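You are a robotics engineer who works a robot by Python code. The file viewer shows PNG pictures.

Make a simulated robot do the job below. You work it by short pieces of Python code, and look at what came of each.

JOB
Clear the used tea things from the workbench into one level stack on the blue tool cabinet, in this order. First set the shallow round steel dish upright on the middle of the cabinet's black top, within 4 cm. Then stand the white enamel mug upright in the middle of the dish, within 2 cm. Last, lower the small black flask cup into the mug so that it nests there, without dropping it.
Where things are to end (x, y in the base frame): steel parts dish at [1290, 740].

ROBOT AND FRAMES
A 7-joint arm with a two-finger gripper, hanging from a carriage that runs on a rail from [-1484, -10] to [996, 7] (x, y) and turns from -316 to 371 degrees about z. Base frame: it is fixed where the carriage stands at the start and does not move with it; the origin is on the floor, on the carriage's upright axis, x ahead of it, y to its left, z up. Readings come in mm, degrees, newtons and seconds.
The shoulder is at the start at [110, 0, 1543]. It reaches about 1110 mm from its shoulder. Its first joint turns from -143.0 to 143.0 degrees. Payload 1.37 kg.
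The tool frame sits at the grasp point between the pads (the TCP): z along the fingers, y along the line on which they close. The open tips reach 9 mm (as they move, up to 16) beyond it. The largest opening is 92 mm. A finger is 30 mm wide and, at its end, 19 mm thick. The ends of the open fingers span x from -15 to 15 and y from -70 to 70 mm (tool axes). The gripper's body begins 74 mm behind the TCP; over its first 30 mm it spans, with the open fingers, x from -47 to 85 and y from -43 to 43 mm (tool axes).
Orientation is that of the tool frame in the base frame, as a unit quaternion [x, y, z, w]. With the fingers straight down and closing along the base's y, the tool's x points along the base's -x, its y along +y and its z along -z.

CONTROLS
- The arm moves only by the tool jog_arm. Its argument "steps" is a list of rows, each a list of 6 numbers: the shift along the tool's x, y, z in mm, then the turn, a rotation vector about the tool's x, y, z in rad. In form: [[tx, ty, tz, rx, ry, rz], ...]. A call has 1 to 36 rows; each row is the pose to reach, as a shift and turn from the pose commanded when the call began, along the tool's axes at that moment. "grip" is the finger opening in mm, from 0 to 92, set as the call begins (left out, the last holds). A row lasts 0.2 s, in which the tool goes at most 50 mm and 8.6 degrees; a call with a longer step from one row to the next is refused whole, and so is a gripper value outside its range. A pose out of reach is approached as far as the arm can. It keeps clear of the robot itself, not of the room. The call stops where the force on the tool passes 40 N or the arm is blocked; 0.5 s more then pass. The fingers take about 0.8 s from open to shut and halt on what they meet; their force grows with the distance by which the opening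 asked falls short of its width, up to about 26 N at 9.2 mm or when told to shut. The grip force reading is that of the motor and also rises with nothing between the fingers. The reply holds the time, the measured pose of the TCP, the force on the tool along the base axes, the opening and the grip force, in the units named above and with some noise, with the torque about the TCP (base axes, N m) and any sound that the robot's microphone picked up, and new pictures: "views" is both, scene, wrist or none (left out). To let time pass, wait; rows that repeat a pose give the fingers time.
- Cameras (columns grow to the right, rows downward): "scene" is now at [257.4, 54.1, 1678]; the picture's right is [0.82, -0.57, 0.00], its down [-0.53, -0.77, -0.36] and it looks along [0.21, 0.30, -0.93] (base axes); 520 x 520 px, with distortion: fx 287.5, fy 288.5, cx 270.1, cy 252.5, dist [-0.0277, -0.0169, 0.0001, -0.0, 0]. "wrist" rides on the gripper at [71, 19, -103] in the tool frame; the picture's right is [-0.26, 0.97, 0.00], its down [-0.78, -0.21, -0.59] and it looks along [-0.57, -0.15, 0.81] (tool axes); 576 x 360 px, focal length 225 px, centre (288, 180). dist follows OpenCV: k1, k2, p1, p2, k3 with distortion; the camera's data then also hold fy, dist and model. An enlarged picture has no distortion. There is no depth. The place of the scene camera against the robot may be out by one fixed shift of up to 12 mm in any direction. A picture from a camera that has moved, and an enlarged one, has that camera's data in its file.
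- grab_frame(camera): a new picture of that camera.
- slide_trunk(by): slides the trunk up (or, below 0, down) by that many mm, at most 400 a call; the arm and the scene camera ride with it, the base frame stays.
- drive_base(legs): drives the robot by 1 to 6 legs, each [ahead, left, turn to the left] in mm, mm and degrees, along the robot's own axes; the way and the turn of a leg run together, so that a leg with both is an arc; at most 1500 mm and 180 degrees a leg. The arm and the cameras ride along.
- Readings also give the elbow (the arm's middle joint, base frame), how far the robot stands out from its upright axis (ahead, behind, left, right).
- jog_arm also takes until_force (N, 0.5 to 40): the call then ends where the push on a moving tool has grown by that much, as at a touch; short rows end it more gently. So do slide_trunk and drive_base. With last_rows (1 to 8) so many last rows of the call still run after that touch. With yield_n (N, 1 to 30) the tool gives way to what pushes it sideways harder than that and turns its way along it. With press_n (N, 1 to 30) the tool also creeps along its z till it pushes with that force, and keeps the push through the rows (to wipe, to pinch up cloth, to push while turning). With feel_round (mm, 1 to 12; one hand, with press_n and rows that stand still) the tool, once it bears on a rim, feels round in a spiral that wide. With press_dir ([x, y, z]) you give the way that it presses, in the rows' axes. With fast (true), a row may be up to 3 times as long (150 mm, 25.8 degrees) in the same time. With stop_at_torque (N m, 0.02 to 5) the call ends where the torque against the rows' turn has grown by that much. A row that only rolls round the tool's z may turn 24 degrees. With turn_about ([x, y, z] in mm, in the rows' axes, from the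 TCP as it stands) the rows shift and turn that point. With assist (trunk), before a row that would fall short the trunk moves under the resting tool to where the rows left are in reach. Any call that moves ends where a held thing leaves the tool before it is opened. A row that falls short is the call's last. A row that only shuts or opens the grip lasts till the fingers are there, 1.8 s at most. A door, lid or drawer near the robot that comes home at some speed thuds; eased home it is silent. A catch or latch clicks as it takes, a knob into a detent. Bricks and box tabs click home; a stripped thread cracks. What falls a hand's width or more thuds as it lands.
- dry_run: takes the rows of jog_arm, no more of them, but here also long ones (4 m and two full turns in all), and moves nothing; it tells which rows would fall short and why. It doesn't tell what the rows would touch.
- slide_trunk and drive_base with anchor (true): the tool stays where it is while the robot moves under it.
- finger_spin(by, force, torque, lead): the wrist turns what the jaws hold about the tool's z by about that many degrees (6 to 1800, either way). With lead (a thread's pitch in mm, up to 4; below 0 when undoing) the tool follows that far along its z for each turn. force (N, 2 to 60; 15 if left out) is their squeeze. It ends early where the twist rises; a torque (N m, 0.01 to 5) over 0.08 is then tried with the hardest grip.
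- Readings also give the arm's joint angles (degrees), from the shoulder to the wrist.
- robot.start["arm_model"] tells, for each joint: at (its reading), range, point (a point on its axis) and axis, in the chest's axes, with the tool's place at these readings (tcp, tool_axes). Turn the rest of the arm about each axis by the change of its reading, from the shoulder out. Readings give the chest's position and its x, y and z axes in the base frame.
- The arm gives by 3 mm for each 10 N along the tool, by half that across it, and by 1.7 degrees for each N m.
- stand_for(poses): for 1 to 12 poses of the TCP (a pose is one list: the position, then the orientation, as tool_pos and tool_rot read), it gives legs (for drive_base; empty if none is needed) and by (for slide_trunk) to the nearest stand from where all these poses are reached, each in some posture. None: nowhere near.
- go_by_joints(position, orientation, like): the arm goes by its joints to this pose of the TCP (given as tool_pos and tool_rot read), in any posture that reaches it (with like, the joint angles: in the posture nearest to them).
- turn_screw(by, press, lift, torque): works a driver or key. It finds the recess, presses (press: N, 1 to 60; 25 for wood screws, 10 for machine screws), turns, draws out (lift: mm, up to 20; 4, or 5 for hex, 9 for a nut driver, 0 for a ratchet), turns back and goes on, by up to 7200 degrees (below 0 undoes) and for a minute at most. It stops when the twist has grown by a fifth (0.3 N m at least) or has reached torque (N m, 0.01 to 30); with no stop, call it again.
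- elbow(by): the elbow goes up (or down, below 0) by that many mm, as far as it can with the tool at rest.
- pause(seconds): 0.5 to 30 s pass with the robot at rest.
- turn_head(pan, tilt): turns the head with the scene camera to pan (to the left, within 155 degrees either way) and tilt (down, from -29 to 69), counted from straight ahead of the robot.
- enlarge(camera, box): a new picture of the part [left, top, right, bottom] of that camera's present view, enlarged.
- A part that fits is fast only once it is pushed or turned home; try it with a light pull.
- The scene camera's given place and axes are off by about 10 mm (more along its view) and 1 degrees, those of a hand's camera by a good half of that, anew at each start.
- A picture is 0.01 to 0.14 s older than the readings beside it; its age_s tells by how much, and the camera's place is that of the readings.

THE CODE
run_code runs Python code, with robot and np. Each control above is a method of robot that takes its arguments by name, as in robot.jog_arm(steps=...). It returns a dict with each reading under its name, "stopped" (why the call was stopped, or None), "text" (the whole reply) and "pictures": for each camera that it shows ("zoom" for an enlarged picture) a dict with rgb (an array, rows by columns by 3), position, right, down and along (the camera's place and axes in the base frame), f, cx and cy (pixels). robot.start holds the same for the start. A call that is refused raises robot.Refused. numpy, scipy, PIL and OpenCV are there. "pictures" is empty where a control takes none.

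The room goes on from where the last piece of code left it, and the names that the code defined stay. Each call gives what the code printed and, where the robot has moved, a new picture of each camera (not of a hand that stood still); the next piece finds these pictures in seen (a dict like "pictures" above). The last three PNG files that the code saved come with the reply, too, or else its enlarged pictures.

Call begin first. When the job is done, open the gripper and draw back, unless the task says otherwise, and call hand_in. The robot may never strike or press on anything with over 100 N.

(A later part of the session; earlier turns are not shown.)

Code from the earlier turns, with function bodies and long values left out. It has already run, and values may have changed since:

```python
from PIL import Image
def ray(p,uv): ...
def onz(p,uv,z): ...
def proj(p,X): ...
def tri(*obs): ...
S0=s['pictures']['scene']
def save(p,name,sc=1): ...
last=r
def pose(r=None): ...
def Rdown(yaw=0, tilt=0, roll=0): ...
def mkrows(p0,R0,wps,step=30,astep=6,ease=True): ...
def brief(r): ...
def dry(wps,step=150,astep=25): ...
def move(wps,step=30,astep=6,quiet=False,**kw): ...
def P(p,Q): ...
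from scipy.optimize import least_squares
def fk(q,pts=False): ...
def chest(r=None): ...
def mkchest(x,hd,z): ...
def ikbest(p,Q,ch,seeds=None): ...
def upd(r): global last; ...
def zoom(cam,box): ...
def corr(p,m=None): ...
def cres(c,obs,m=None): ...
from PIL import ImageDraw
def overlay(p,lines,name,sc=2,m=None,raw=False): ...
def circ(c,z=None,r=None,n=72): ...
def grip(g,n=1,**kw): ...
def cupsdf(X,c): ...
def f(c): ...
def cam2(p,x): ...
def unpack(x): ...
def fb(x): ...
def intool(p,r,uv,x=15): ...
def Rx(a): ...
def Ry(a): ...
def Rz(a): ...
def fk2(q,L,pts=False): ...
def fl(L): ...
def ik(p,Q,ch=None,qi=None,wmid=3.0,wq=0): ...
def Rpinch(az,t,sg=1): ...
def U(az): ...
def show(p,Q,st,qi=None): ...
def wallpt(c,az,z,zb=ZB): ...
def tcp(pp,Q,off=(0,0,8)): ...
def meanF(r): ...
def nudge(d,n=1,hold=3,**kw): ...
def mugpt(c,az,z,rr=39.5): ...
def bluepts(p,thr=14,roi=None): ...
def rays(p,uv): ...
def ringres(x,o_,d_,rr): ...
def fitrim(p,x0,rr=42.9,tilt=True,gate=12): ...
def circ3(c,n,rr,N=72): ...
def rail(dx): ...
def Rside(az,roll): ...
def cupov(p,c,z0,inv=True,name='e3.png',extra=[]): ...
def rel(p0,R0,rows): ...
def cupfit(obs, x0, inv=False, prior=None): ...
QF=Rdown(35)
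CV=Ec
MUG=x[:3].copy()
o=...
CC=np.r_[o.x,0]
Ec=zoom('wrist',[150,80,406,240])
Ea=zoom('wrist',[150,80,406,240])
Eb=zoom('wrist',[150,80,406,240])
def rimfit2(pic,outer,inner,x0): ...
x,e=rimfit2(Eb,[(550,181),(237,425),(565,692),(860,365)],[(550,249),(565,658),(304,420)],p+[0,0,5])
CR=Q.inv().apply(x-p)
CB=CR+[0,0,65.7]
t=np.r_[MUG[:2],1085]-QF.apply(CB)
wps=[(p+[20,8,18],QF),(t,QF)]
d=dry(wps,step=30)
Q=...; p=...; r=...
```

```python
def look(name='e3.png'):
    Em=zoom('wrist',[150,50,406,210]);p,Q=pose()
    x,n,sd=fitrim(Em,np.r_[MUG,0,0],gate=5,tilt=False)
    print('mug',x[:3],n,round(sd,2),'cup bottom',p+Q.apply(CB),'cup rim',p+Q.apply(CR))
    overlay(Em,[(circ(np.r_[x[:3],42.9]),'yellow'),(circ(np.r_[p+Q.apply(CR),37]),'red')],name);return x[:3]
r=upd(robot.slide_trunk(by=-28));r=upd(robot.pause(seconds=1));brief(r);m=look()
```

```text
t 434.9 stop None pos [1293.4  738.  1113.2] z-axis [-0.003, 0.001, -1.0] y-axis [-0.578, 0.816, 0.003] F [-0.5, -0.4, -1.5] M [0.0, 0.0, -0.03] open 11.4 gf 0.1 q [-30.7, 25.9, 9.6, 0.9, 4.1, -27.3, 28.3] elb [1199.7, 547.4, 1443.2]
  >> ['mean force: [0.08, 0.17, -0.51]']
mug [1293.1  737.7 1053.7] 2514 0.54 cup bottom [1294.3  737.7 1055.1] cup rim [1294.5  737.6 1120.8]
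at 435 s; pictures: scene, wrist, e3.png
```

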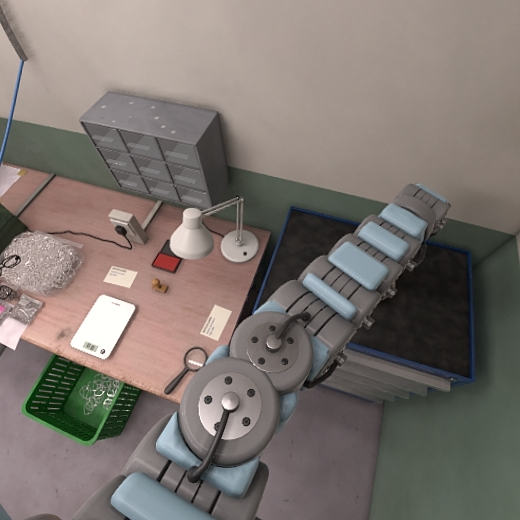

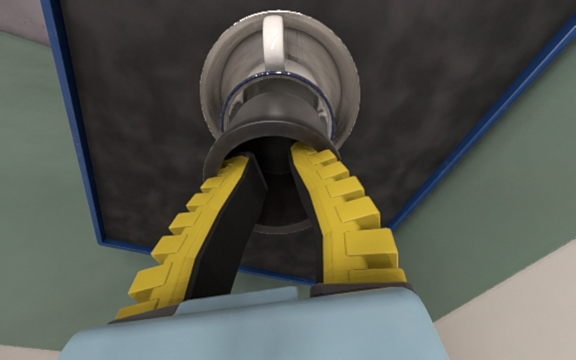

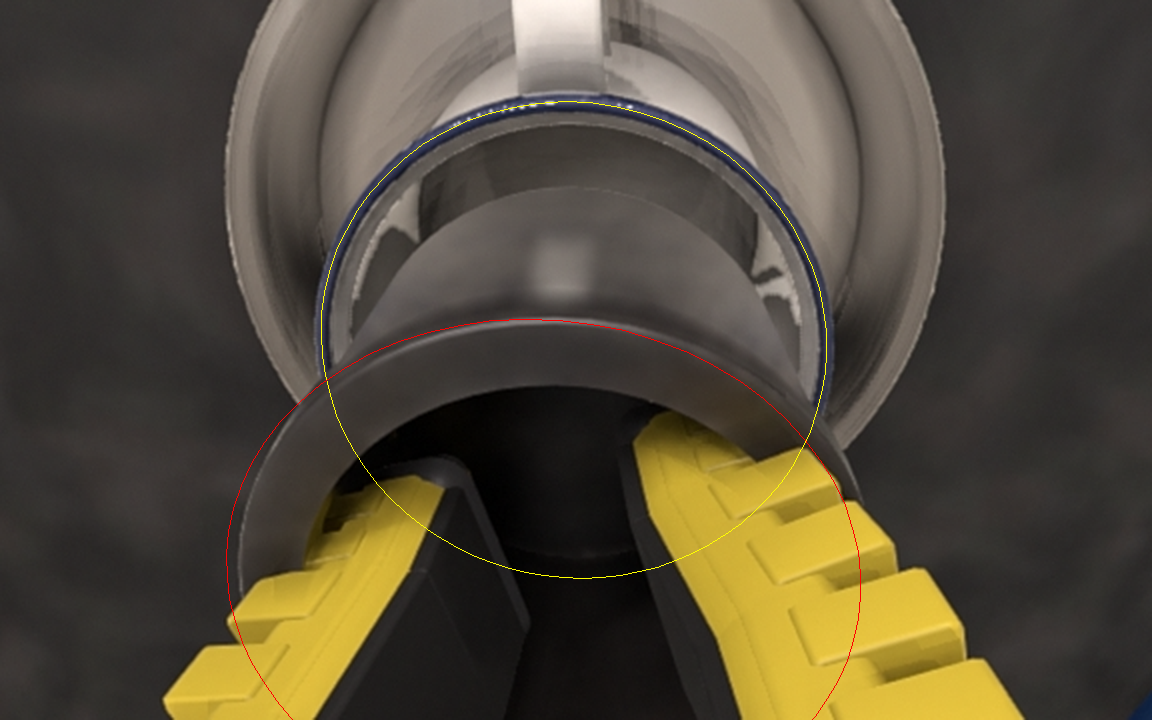

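```python
for i in range(6):
    r=upd(robot.slide_trunk(by=-8));st=r['stopped'];r=upd(robot.pause(seconds=.6));F=meanF(r);p,Q=pose();print(p+Q.apply(CB),F,r['moment'],r['opening'],st)
    if st or F[2]>0.3 or np.hypot(*F[:2])>1.2: break
m=look()
```

```text
[1294.9  737.8 1047.1] [-0.1  0.1 -0.5] [-0.03, -0.02, 0.03] 11.1 None
[1294.9  739.4 1041.1] [-0.7 -0.4  4.8] [0.17, -0.02, 0.01] 11.1 None
mug [1294.8  739.4 1053.5] 3005 0.59 cup bottom [1294.9  739.4 1041.1] cup rim [1294.9  738.9 1106.8]
at 440 s; pictures: scene, wrist, e3.png
```

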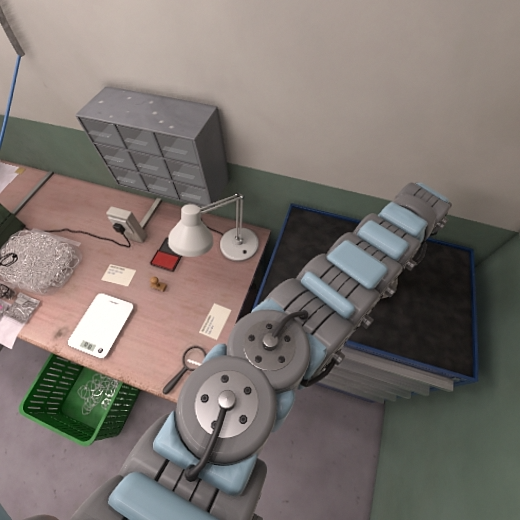

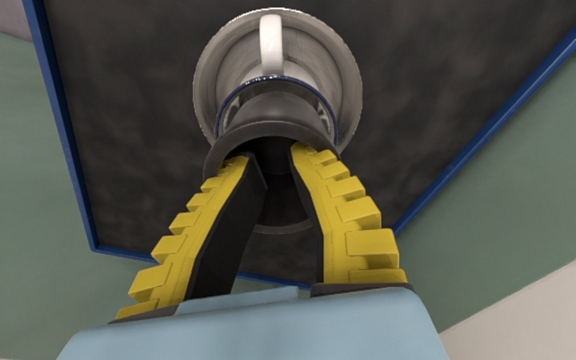

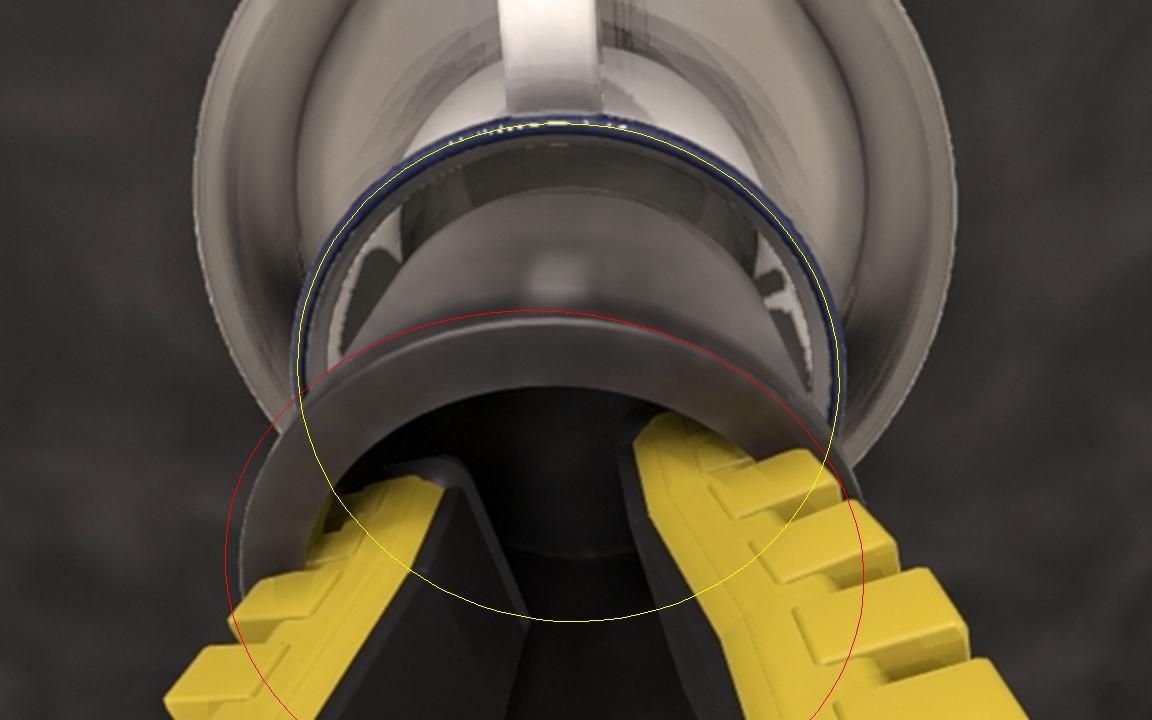

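```python
def wrench(n=6):
    Fs=[];Ms=[]
    for i in range(n):
        r=upd(robot.pause(seconds=.5));Fs.append(meanF(r));Ms.append(r['moment'])
    return np.mean(Fs,0),np.mean(Ms,0)
F,M=wrench();print(F,np.round(M,3).tolist())
r=nudge([0,0,3],n=2,hold=2);print(meanF(r),r['tool_pos'],r['stopped'])
r=nudge([-.7,-1.8,0],n=2,hold=2);print(meanF(r),r['tool_pos'],r['stopped'])
for i in range(6):
    r=nudge([0,0,-1.5],hold=1);st=r['stopped'];r=upd(robot.pause(seconds=.6));F=meanF(r);p,Q=pose();print(p+Q.apply(CB),F,r['moment'],r['opening'],st)
    if st or F[2]>0.5 or np.hypot(*F[:2])>1.2: break
m=look()
```

```text
[-0.6 -0.4  4.5] [0.117, -0.015, -0.003]
[-0.4 -0.4 -0.7] [1293.2, 738.8, 1099.7] None
[-0.1  0.6 -0.2] [1291.9, 736.6, 1100.3] None
[1293.1  735.6 1041.6] [ 0.1 -0.1  0.3] [-0.03, 0.05, 0.0] 11.1 None
[1292.8  735.5 1041.3] [-0.5 -0.1  3.9] [-0.14, 0.12, 0.03] 11.1 None
mug [1294.2  737.1 1052.8] 2956 0.59 cup bottom [1292.8  735.5 1041.3] cup rim [1293.1  735.6 1107. ]
at 449 s; pictures: scene, wrist, e3.png
```

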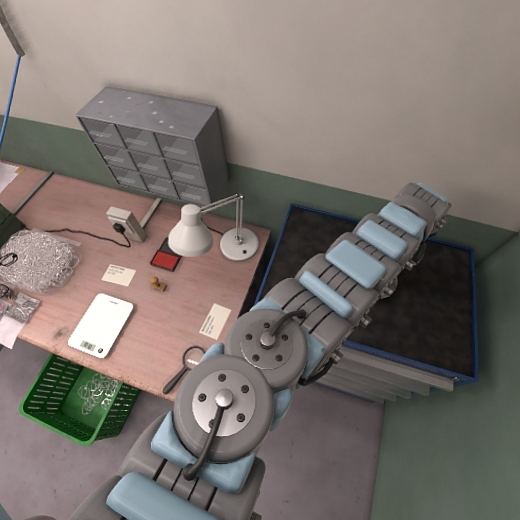

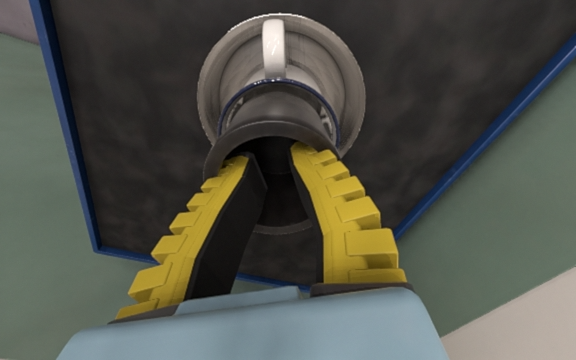

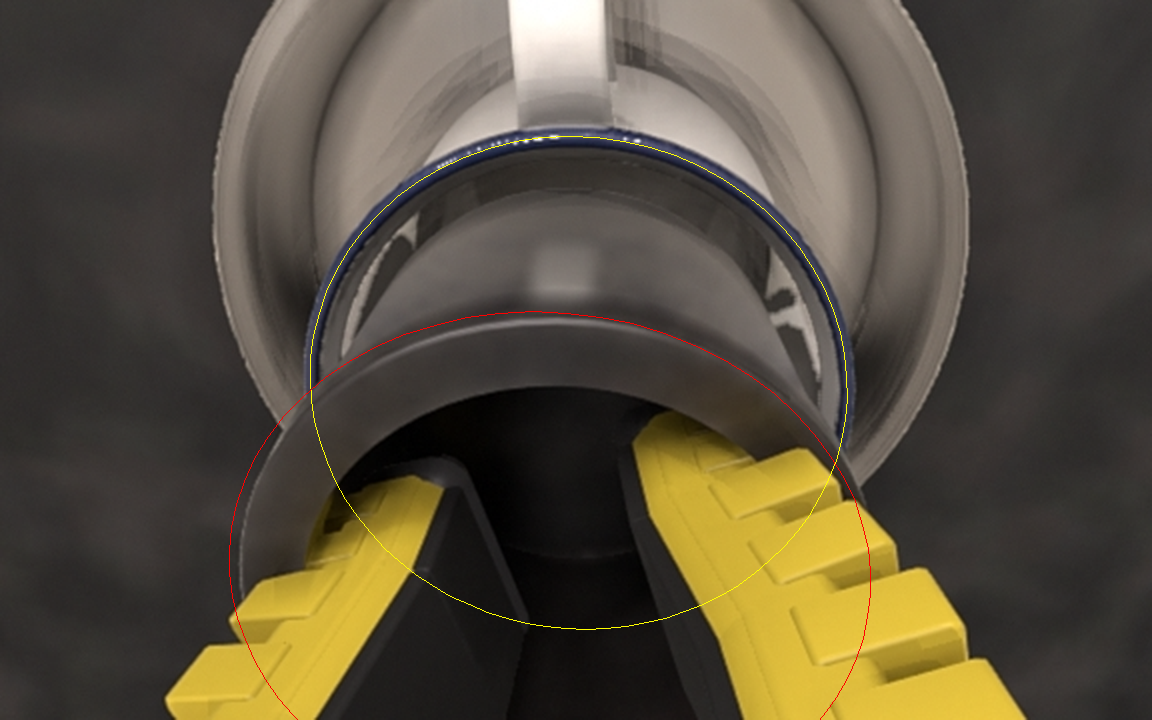

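```python
F,M=wrench();print(F,np.round(M,3).tolist())
def relmug():
    Em=zoom('wrist',[150,50,406,210]);x,n,sd=fitrim(Em,np.r_[MUG[:2],1052.5,0,0],gate=5,tilt=False)
    q=corr(Em);Cm=np.stack([q['right'],q['down'],q['along']],1)
    return x[:3],Cm.T@(x[:3]-q['position']),Em
print(relmug()[:2])
r=nudge([0,0,3],n=2,hold=2);print(meanF(r),r['tool_pos'],r['stopped'])
r=nudge([.6,1.1,0],n=2,hold=2);print(meanF(r),r['tool_pos'],r['stopped'])
for i in range(6):
    r=nudge([0,0,-1.5],hold=1);st=r['stopped'];r=upd(robot.pause(seconds=.6));F=meanF(r);p,Q=pose();print(p+Q.apply(CB),F,r['moment'],r['opening'],st)
    if st or F[2]>0.8 or np.hypot(*F[:2])>1.2: break
F,M=wrench();print(F,np.round(M,3).tolist())
m=look()
```

```text
[-0.   0.1  3.6] [-0.12, 0.108, -0.013]
(array([1294.3,  737.1, 1052.7]), array([ -6.8, -26.6, 163.9]))
[-0.1  0.3 -0.7] [1293.5, 737.2, 1102.4] None
[ 0.1  0.  -0.1] [1294.2, 737.4, 1100.1] None
[1294.3  737.6 1040.7] [-0.1  0.3  0.4] [0.01, -0.05, -0.02] 10.9 None
[1294.8  738.1 1040.5] [-0.5 -0.5  2.5] [0.0, -0.1, 0.01] 10.9 None
[-0.4 -0.4  2.5] [-0.015, -0.092, -0.008]
mug [1293.3  738.5 1052.9] 2959 0.58 cup bottom [1294.7  738.1 1040.5] cup rim [1294.4  738.  1106.2]
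at 462 s; pictures: scene, wrist, e3.png
```

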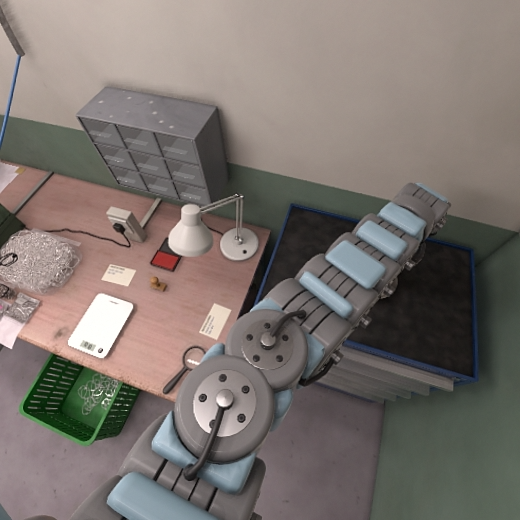

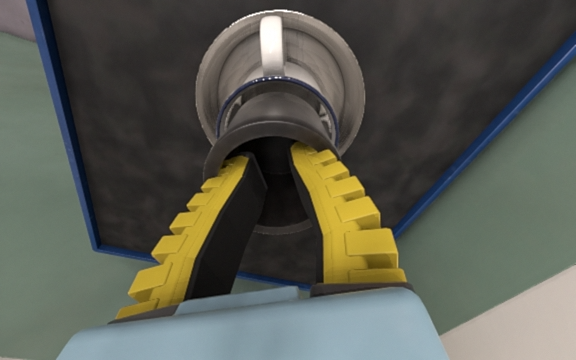

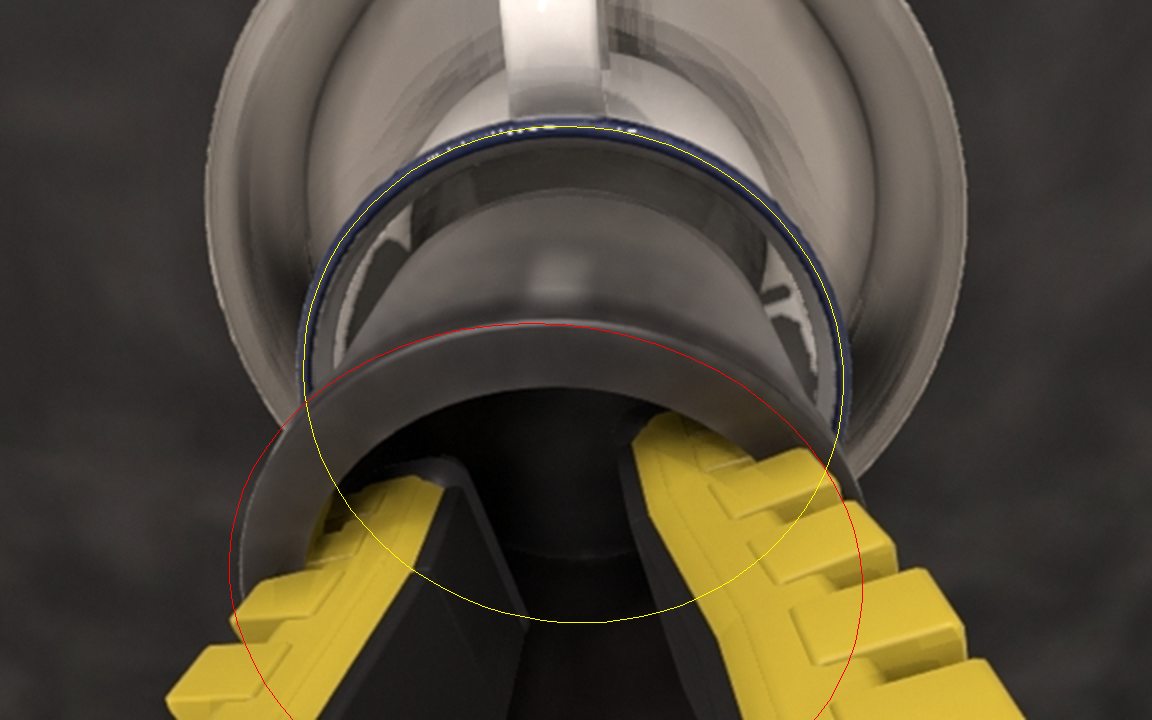

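```python
def state(n=3):
    F,M=wrench(n);m,mc,Em=relmug();p,Q=pose();cb=p+Q.apply(CB)
    Fz=F[2]+.5
    rr=np.array([(-.05*F[0]-M[1]),(M[0]-.05*F[1])])/max(Fz,.5)*1000
    print('cup',cb,'rel',np.round(cb-m,2).tolist(),'F',F,'contact at',rr.round(),'tilt',np.round(Q.apply([0,0,1])[:2],4).tolist(),'open',last['opening']);return F,rr
for i in range(4):
    r=nudge([-.6,0,0],n=2,hold=1);F,rr=state()
    if F[2]<0.3 or r['stopped']: break
```

```text
cup [1294.8  738.1 1040.5] rel [1.49, -0.51, -12.44] F [-0.3 -0.3  2.4] contact at [39.  5.] tilt [0.0038, 0.0012] open 10.9
cup [1293.7  737.2 1040.2] rel [0.43, -1.16, -12.6] F [-0.2  0.1 -0.4] contact at [18.  8.] tilt [-0.0006, 0.0019] open 10.9
at 469 s; pictures: scene, wrist, 430_zoom.png, 435_zoom.png
```

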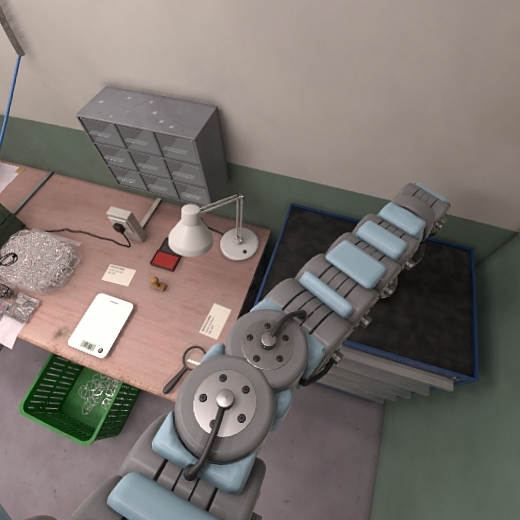

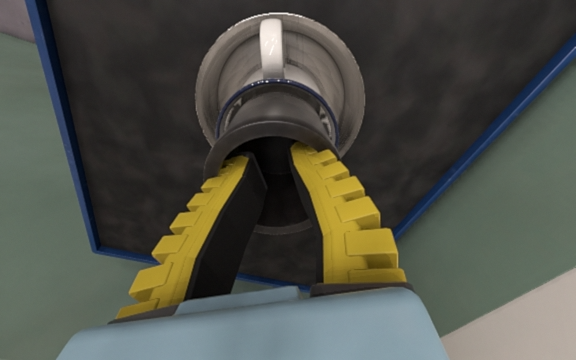

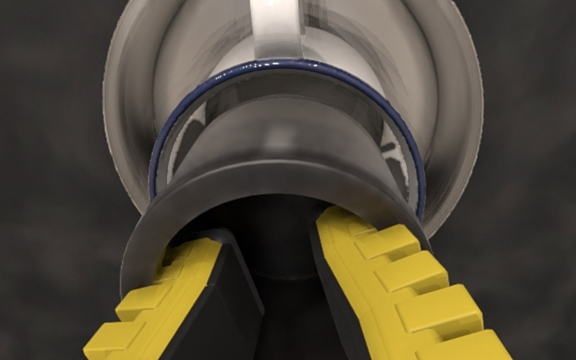

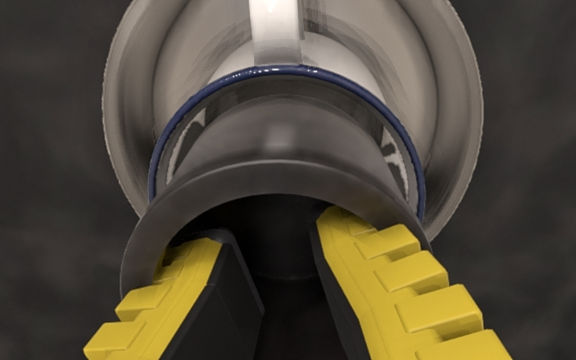

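```python
def down(step,n,lim=1.0,trunk=False):
    for i in range(n):
        r=upd(robot.slide_trunk(by=-step)) if trunk else nudge([0,0,-step],hold=1)
        st=r['stopped'];r=upd(robot.pause(seconds=.6));F=meanF(r);p,Q=pose();print(p+Q.apply(CB),F,r['moment'],r['opening'],st)
        if st or F[2]>lim or np.hypot(*F[:2])>2: return False
    return True
ok=down(1.5,6)
state();
```

```text
[1293.4  737.4 1037.8] [-0.3 -0.1 -1.1] [-0.01, -0.02, 0.01] 11.2 None
[1293.4  737.4 1036.2] [ 0.3  0.1 -0.5] [-0.03, -0.02, 0.02] 11.2 None
[1293.4  736.9 1035.6] [ 0.2 -0.3 -0.4] [0.0, 0.02, 0.01] 11.2 None
[1293.3  738.3 1034.3] [-0.  -0.2 -0.6] [0.02, 0.03, 0.02] 11.2 None
[1293.2  736.2 1033. ] [ 0.2 -0.3 -0.6] [-0.02, -0.01, -0.01] 11.2 None
[1292.7  736.6 1032.3] [ 0.  -0.1 -0.2] [-0.01, 0.02, 0.05] 11.2 None
cup [1292.7  736.6 1032.3] rel [-0.42, -1.19, -20.99] F [-0.1  0.1 -0.8] contact at [54. -1.] tilt [-0.0025, 0.0013] open 11.2
at 480 s; pictures: scene, wrist, 452_zoom.png
```

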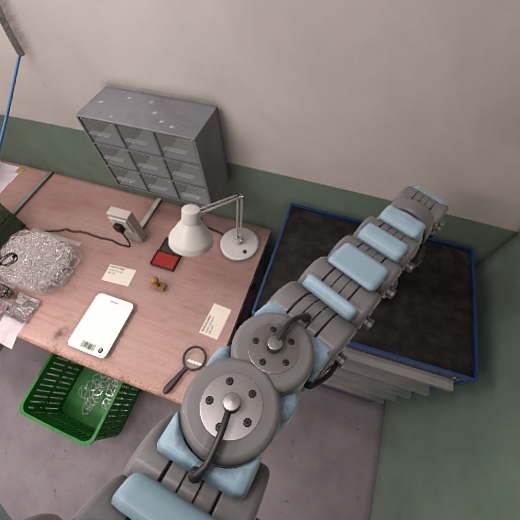

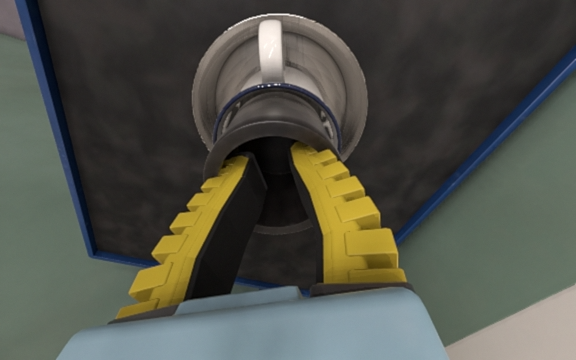

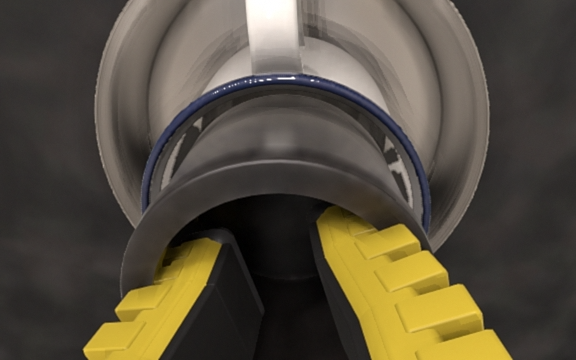

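```python
ok=down(2.5,18,trunk=True)
state();
```

```text
[1293.3  736.1 1029.2] [ 0.3 -0.  -0.7] [-0.02, 0.03, 0.04] 11.2 None
[1292.6  738.  1025.7] [-0.1 -0.3 -0.7] [0.0, 0.0, 0.01] 11.2 None
[1293.4  737.  1023.3] [ 0.1  0.2 -0.8] [-0.01, 0.03, -0.02] 11.2 None
[1292.9  737.3 1020.9] [-0.3  0.3 -0.8] [0.0, 0.03, 0.0] 11.2 None
[1292.   736.5 1017.5] [-0.4 -0.1 -0.5] [-0.04, 0.0, -0.02] 11.2 None
[1292.9  737.4 1015.5] [-0.1  0.2 -0.6] [-0.01, -0.01, 0.03] 11.2 None
[1293.6  737.1 1013.5] [ 0.2  0.1 -0.3] [0.0, 0.03, -0.02] 11.2 None
[1292.8  738.6 1010.9] [ 0.1  0.  -0.6] [0.01, -0.01, 0.04] 11.2 None
[1292.8  736.4 1008.4] [ 0.3 -0.2 -0.1] [0.03, -0.03, 0.02] 11.2 None
[1292.5  736.8 1005.9] [-0.2  0.1 -0.5] [0.0, -0.01, -0.01] 11.2 None
[1293.4  738.7 1003. ] [-0.1 -0.  -0.8] [0.0, 0.01, -0.02] 11.2 None
[1292.7  735.9 1000.4] [ 0.2 -0.1 -0.3] [0.02, 0.02, -0.01] 11.2 None
[1292.3  737.3  998.5] [-0.  -0.2 -0.3] [-0.02, 0.0, 0.02] 11.2 None
[1293.1  737.1  996.4] [-0.2  0.1 -0.7] [0.02, -0.03, 0.0] 11.2 None
[1291.8  736.3  993. ] [-0. -0. -1.] [0.0, -0.02, 0.0] 11.2 None
[1293.4  738.2  990.7] [-0.  -0.2 -0.3] [0.02, -0.02, -0.01] 11.2 None
[1293.2  736.2  987.9] [ 0.1 -0.1 -0.9] [0.02, 0.01, -0.01] 11.2 None
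[1293.3  737.1  986.9] [ 0.2  0.5 -0.9] [-0.02, 0.03, -0.01] 11.2 None
cup [1293.3  737.1  986.9] rel [0.74, -1.18, -66.48] F [ 0.1  0.1 -0.2] contact at [-23. -47.] tilt [-0.0006, 0.0019] open 11.2
at 508 s; pictures: scene, wrist, 493_zoom.png
```

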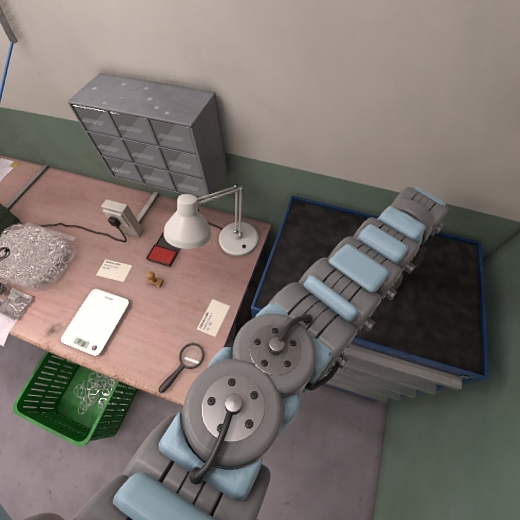

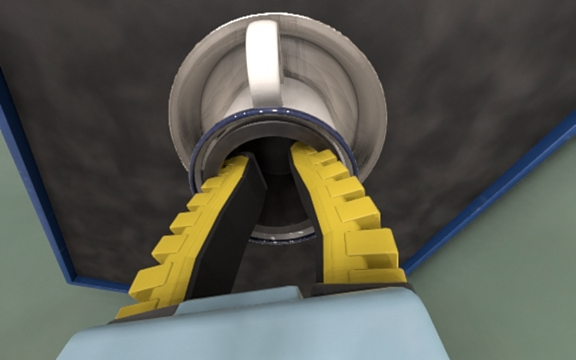

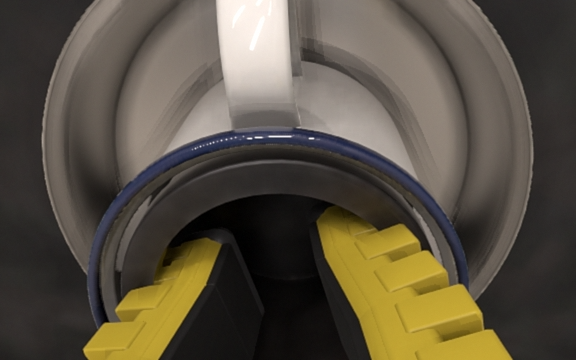

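```python
ok=down(1.0,18,lim=.3,trunk=True)
state(5);
```

```text
[1293.5  736.4  984.7] [ 0.1 -0.1 -0.5] [0.01, -0.02, -0.03] 11.2 None
[1292.5  737.6  982.2] [-0.3  0.1 -0.3] [-0.02, 0.03, 0.01] 11.2 None
[1292.7  736.8  983.3] [ 0.3  0.1 -0.8] [-0.04, -0.01, 0.02] 11.2 None
[1293.2  737.7  981.8] [-0.4 -0.3 -0.3] [-0.05, 0.02, 0.0] 11.2 None
[1293.1  736.9  980.2] [ 0.1  0.3 -0.5] [-0.02, 0.03, 0.02] 11.2 None
[1293.7  737.   980.2] [-0.3  0.2 -0.2] [-0.02, -0.03, 0.01] 11.2 None
[1294.3  737.1  978.8] [0.  0.  0.1] [0.02, 0.01, 0.01] 11.2 None
[1294.4  737.4  978.6] [ 0.  -0.9  2.6] [0.07, 0.05, 0.04] 11.2 None
cup [1294.4  737.5  978.6] rel [0.89, -0.57, -75.81] F [ 0.2 -0.4  2.3] contact at [-18.  20.] tilt [-0.0025, 0.0013] open 10.9
at 524 s; pictures: scene, wrist, 516_zoom.png
```

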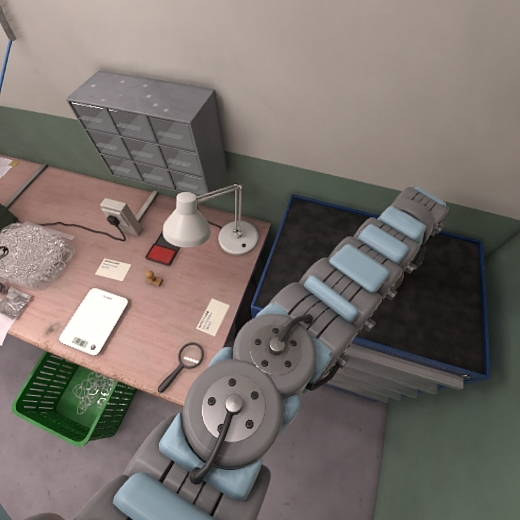

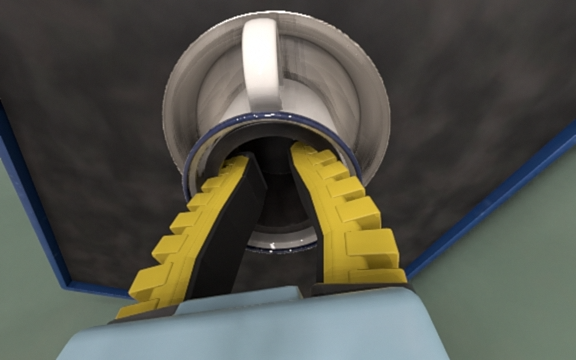

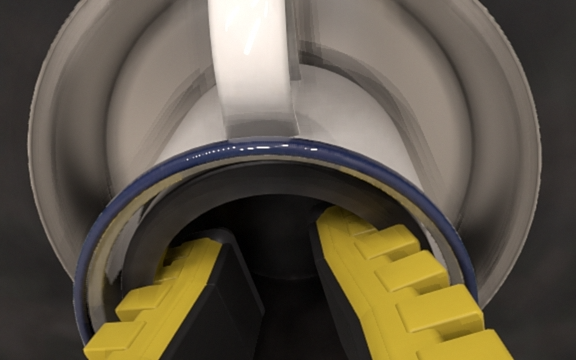

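```python
r=grip(2,5);brief(r)
z0=pose()[0][2]
for i in range(8):
    dz=z0+75-pose()[0][2]
    if dz<3: break
    r=upd(robot.slide_trunk(by=min(dz,6 if i<2 else 35)));st=r['stopped'];r=upd(robot.pause(seconds=.6));print(r['tool_pos'],meanF(r),r['opening'],st)
print(last['trunk travel left (down, up)'])
```

```text
t 526.8 stop stopped in row 3: the held thing left the tool; the commanded pose is now the measured one pos [1292.2  737.3 1035.7] z-axis [-0.003, 0.001, -1.0] y-axis [-0.576, 0.817, 0.003] F [0.6, -0.4, 0.1] M [0.01, 0.04, -0.02] open 3.2 gf 4.2 q [-29.1, 25.7, 8.4, 0.8, 3.9, -27.0, 28.9] elb [1200.7, 543.3, 1369.5]
  >> ['mean force: [-0.09, -0.55, 2.19]', "joints allow a turn about the tool's z of: [140.0, -210.0]", 'stopped in row 3: the held thing left the tool; the commanded pose is now the measured one']
[1294.1, 737.6, 1040.4] [ 0.1 -0.1 -0.2] 3.2 None
[1293.1, 737.3, 1047.0] [-0.  -0.2 -0.7] 3.2 None
[1293.1, 737.3, 1081.8] [ 0.   0.  -0.2] 3.2 None
[1292.3, 737.3, 1111.3] [ 0.  -0.3  0. ] 3.2 None
[-549.0, 32.0]
at 533 s; pictures: scene, wrist
```

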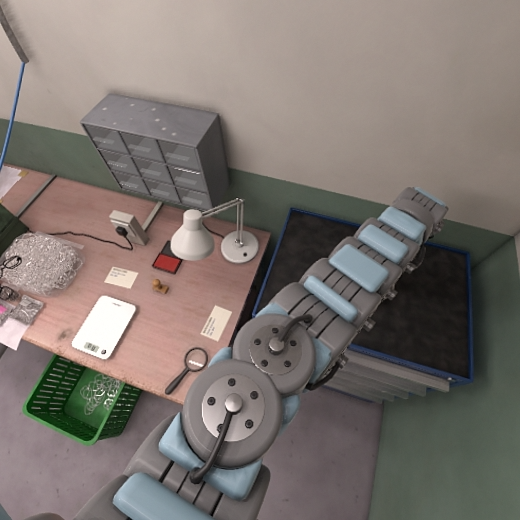

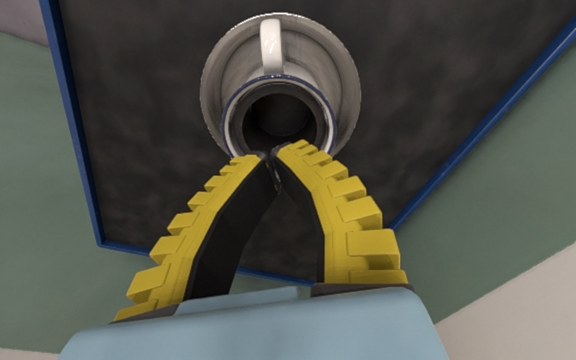

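```python
r=grip(92,4,views='both');brief(r)
Ef=zoom('wrist',[136,0,424,180]);x,n,sd=fitrim(Ef,np.r_[MUG,0,0],gate=5);print('mug rim',np.round(x,3).tolist(),n,sd)
save(Ef,'e3.png',2)
```

```text
t 534.2 stop None pos [1292.3  737.3 1111.2] z-axis [-0.003, 0.003, -1.0] y-axis [-0.574, 0.819, 0.004] F [-0.1, -0.5, 0.3] M [0.01, -0.01, -0.01] open 91.6 gf 0.1 q [-29.6, 25.7, 8.8, 0.9, 4.1, -27.0, 28.7] elb [1199.1, 542.8, 1446.4]
  >> ['mean force: [-0.11, 0.05, -0.03]', "joints allow a turn about the tool's z of: [140.0, -210.0]"]
mug rim [1294.959, 737.564, 1052.16, 0.011, 0.006] 3183 0.5910794947576629
at 534 s; pictures: scene, wrist, e3.png
```

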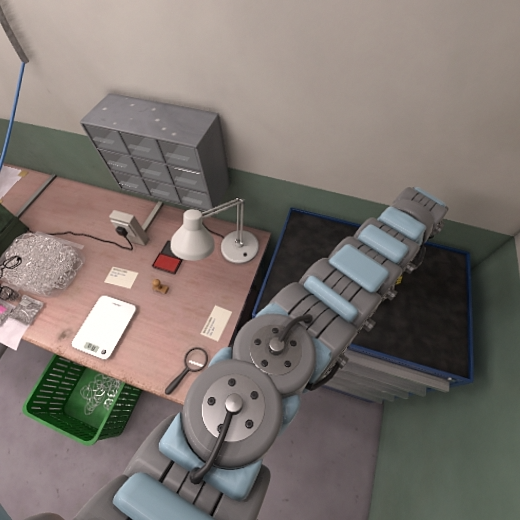

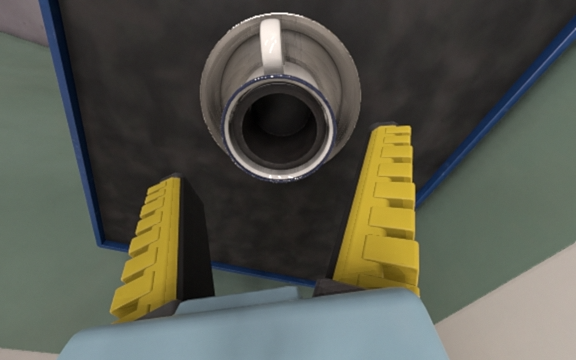

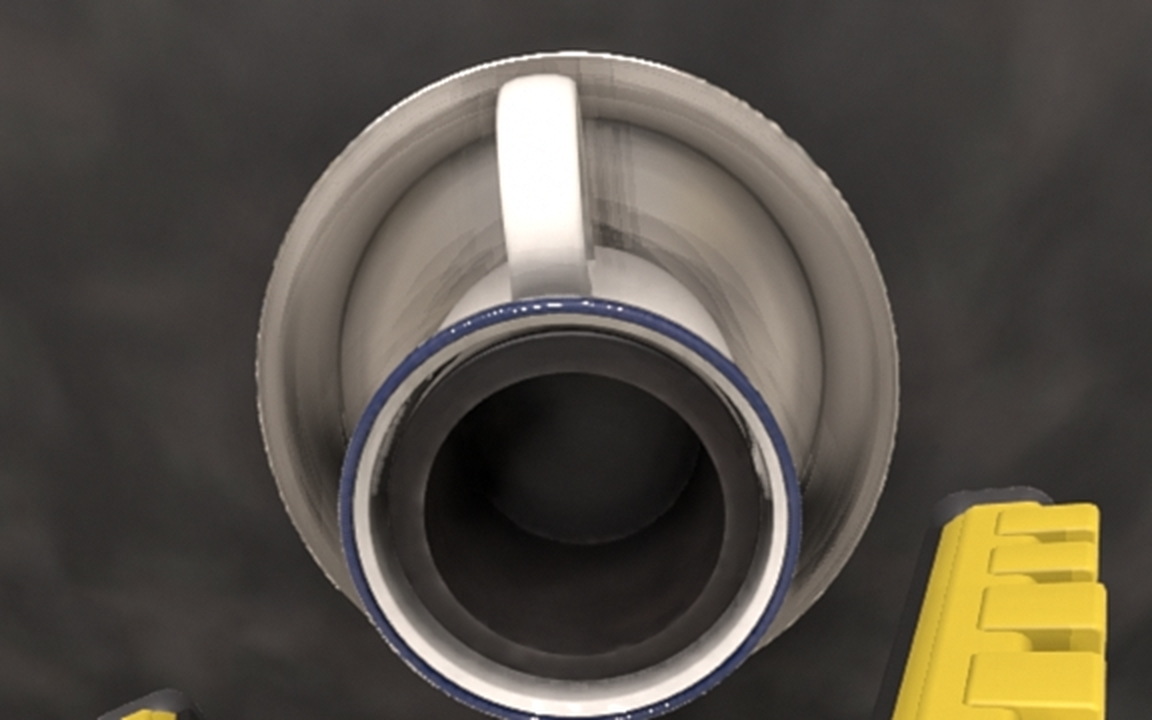

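```python
o=least_squares(lambda c:cres(np.r_[c,74],[(Ef,[(578,51),(256,385),(900,385),(352,602),(758,650)])]),[1291,738,1003]);print('dish rim',o.x,o.fun)
o=least_squares(lambda c:cres(np.r_[c,30],[(Ef,[(575,372),(425,515),(725,515),(577,655)])]),[1294,738,1041]);print('cup rim',o.x,o.fun)
r=upd(robot.slide_trunk(by=25))
r=nudge([-25,-50,45],n=5,hold=1);brief(r)
r=upd(robot.drive_base(legs=[[0,0,-20]]));brief(r)
r=upd(robot.drive_base(legs=[rail(-270)]))
r=upd(robot.drive_base(legs=[[0,0,-last['robot x, y, heading'][2]-10]]))
r=upd(robot.drive_base(legs=[rail(-last['robot x, y, heading'][0])]));brief(r);print(r['robot x, y, heading'])
SF=r['pictures']['scene']
for name,uv,z in [('magnifier',(342,206),760),('stamp',(251,195),775),('scale',(251,263),768),('lamp base',(263,124),765),('ink pad',(224,176),760)]:
    X=onz(S0,uv,z);print(name,X,proj(SF,X)[0])
uv=proj(SF,[1292,738,1010])[0];save(zoom('scene',[uv[0]-44,uv[1]-44,uv[0]+44,uv[1]+44]),'final.png',1.5)
```

```text
dish rim [1292.1  736.7 1003.1] [-0.1  0.2 -0.  -0.2  0.1]
cup rim [1295.   738.2 1043.8] [ 0.1 -0.1 -0.1  0.1]
t 536.7 stop None pos [1267.4  686.6 1181.5] z-axis [-0.002, 0.008, -1.0] y-axis [-0.576, 0.817, 0.008] F [0.0, 0.9, 0.0] M [0.0, 0.01, -0.01] open 91.6 gf 0.1 q [-65.5, 25.8, 31.9, 0.1, 11.6, -28.3, 18.1] elb [1138.4, 509.7, 1503.6]
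  >> ["joints allow a turn about the tool's z of: [150.0, -200.0]"]
t 538.3 stop None pos [1482.5  544.5 1181.8] z-axis [-0.001, 0.006, -1.0] y-axis [-0.262, 0.965, 0.006] F [0.3, -0.1, 0.9] M [-0.02, -0.01, 0.01] open 91.6 gf 0.1 q [-65.2, 25.8, 31.7, 0.2, 11.5, -28.4, 18.3] elb [1300.9, 423.9, 1501.7]
t 546.8 stop None pos [ 739.1   53.6 1181.2] z-axis [0.0, 0.002, -1.0] y-axis [0.453, 0.891, 0.002] F [0.0, -0.4, -0.5] M [0.0, 0.02, 0.0] open 91.6 gf 0.1 q [-65.3, 25.8, 31.7, 0.2, 11.5, -28.4, 18.3] elb [521.4, 87.6, 1503.2]
[0.4, -0.1, -10.2]
magnifier [780.7 347.8 760. ] [297.6 263.8]
stamp [527.4 567.7 775. ] [221.3 267.3]
scale [384.5 350.6 768. ] [229.8 325.9]
lamp base [759.4 832.3 765. ] [222.6 205.3]
ink pad [493.2 706.  760. ] [196.2 254.4]
at 547 s; pictures: scene, wrist, final.png
```

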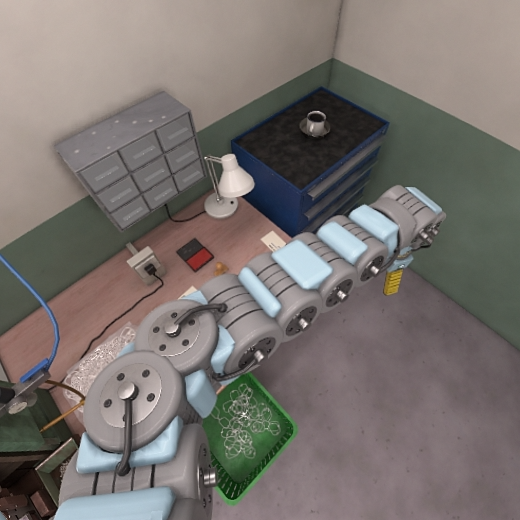

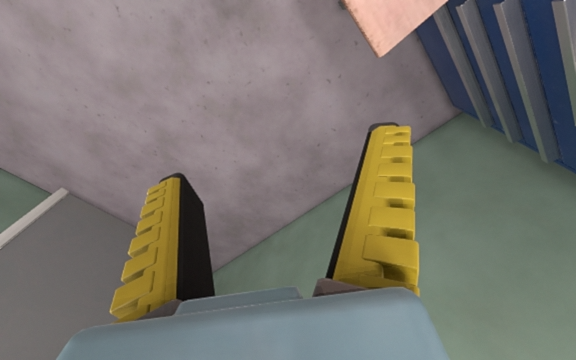

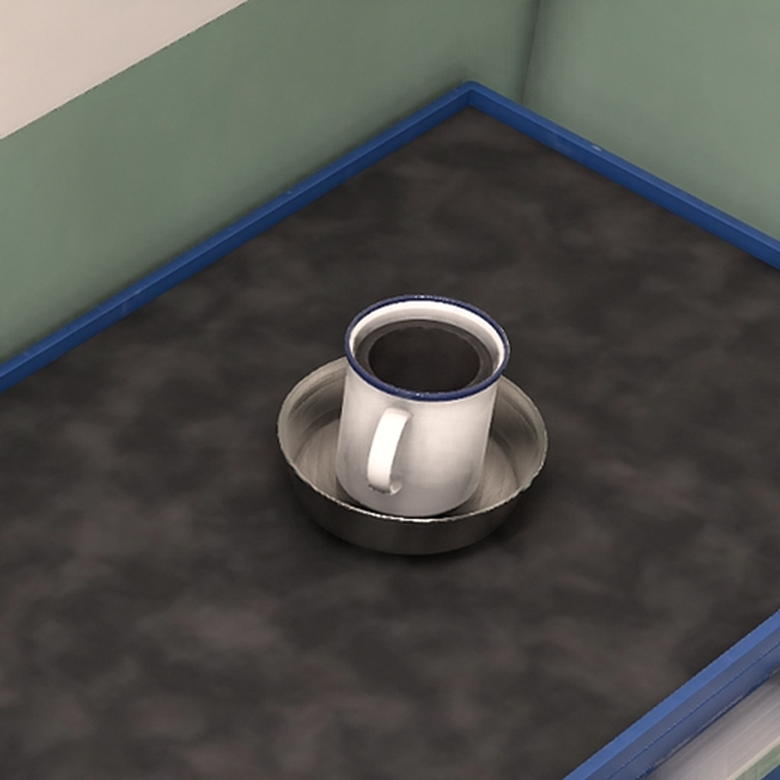

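```python
r=upd(robot.drive_base(legs=[[0,0,-30]]))
r=upd(robot.turn_head(pan=100,tilt=62));SF=r['pictures']['scene']
im=Image.fromarray(SF['rgb']).resize((1040,1040),Image.LANCZOS);dd=ImageDraw.Draw(im)
for name,uv,z in [('magnifier',(342,206),760),('handle',(354,238),760),('stamp',(251,195),775),('scale',(251,263),768),('lamp base',(263,124),765),('ink pad',(224,176),760),('card',(319,179),750),('card2',(207,228),750),('bag',(163,333),755)]:
    u,v=proj(SF,onz(S0,uv,z))[0]*2;dd.ellipse([u-4,v-4,u+4,v+4],outline='lime',width=2)
im.save('check.png')
```

```text
at 550 s; pictures: scene, wrist, check.png
```

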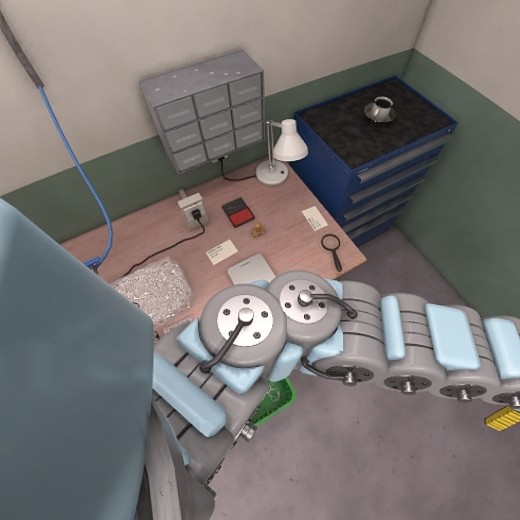

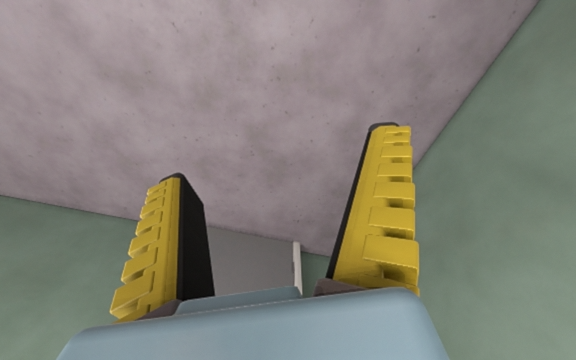

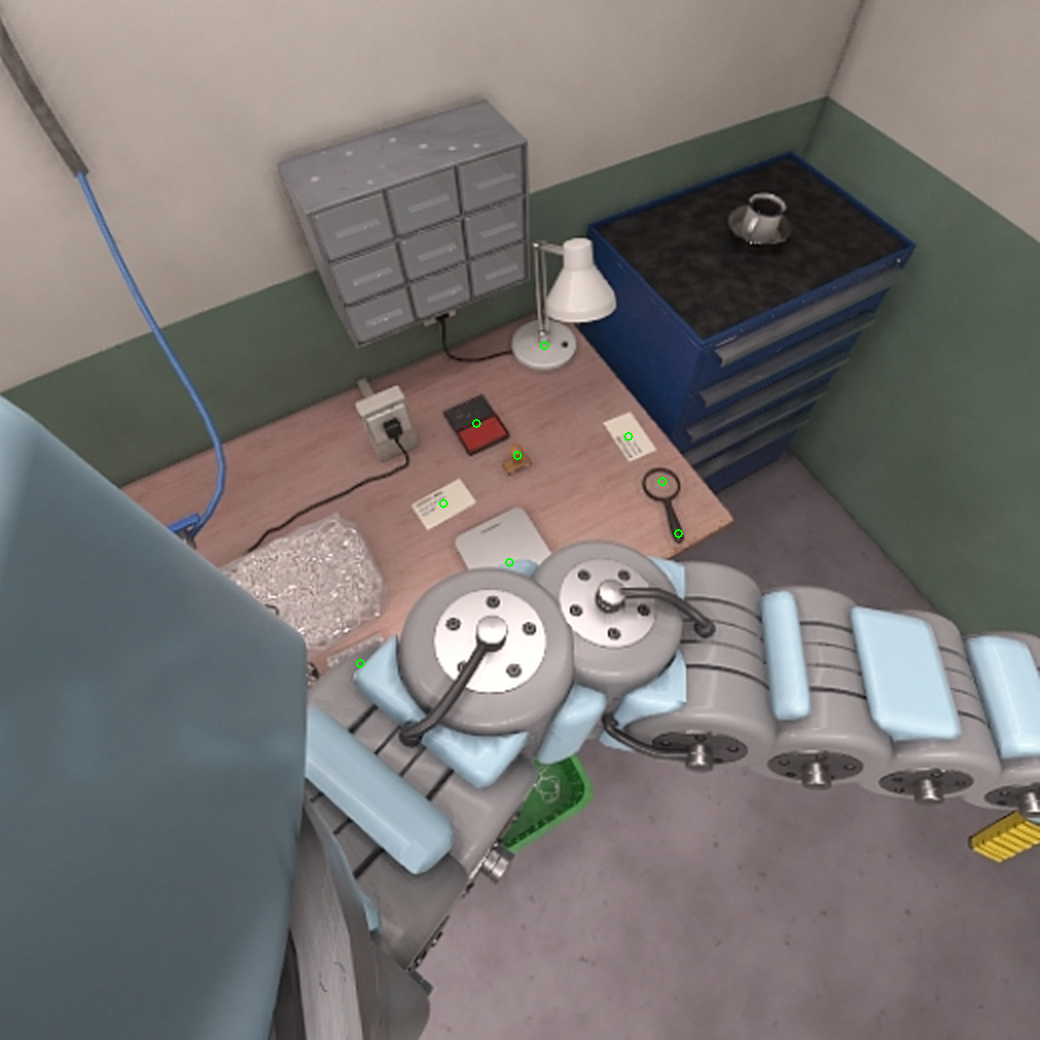

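Request:
hand_in()

```text
Handed in.
```

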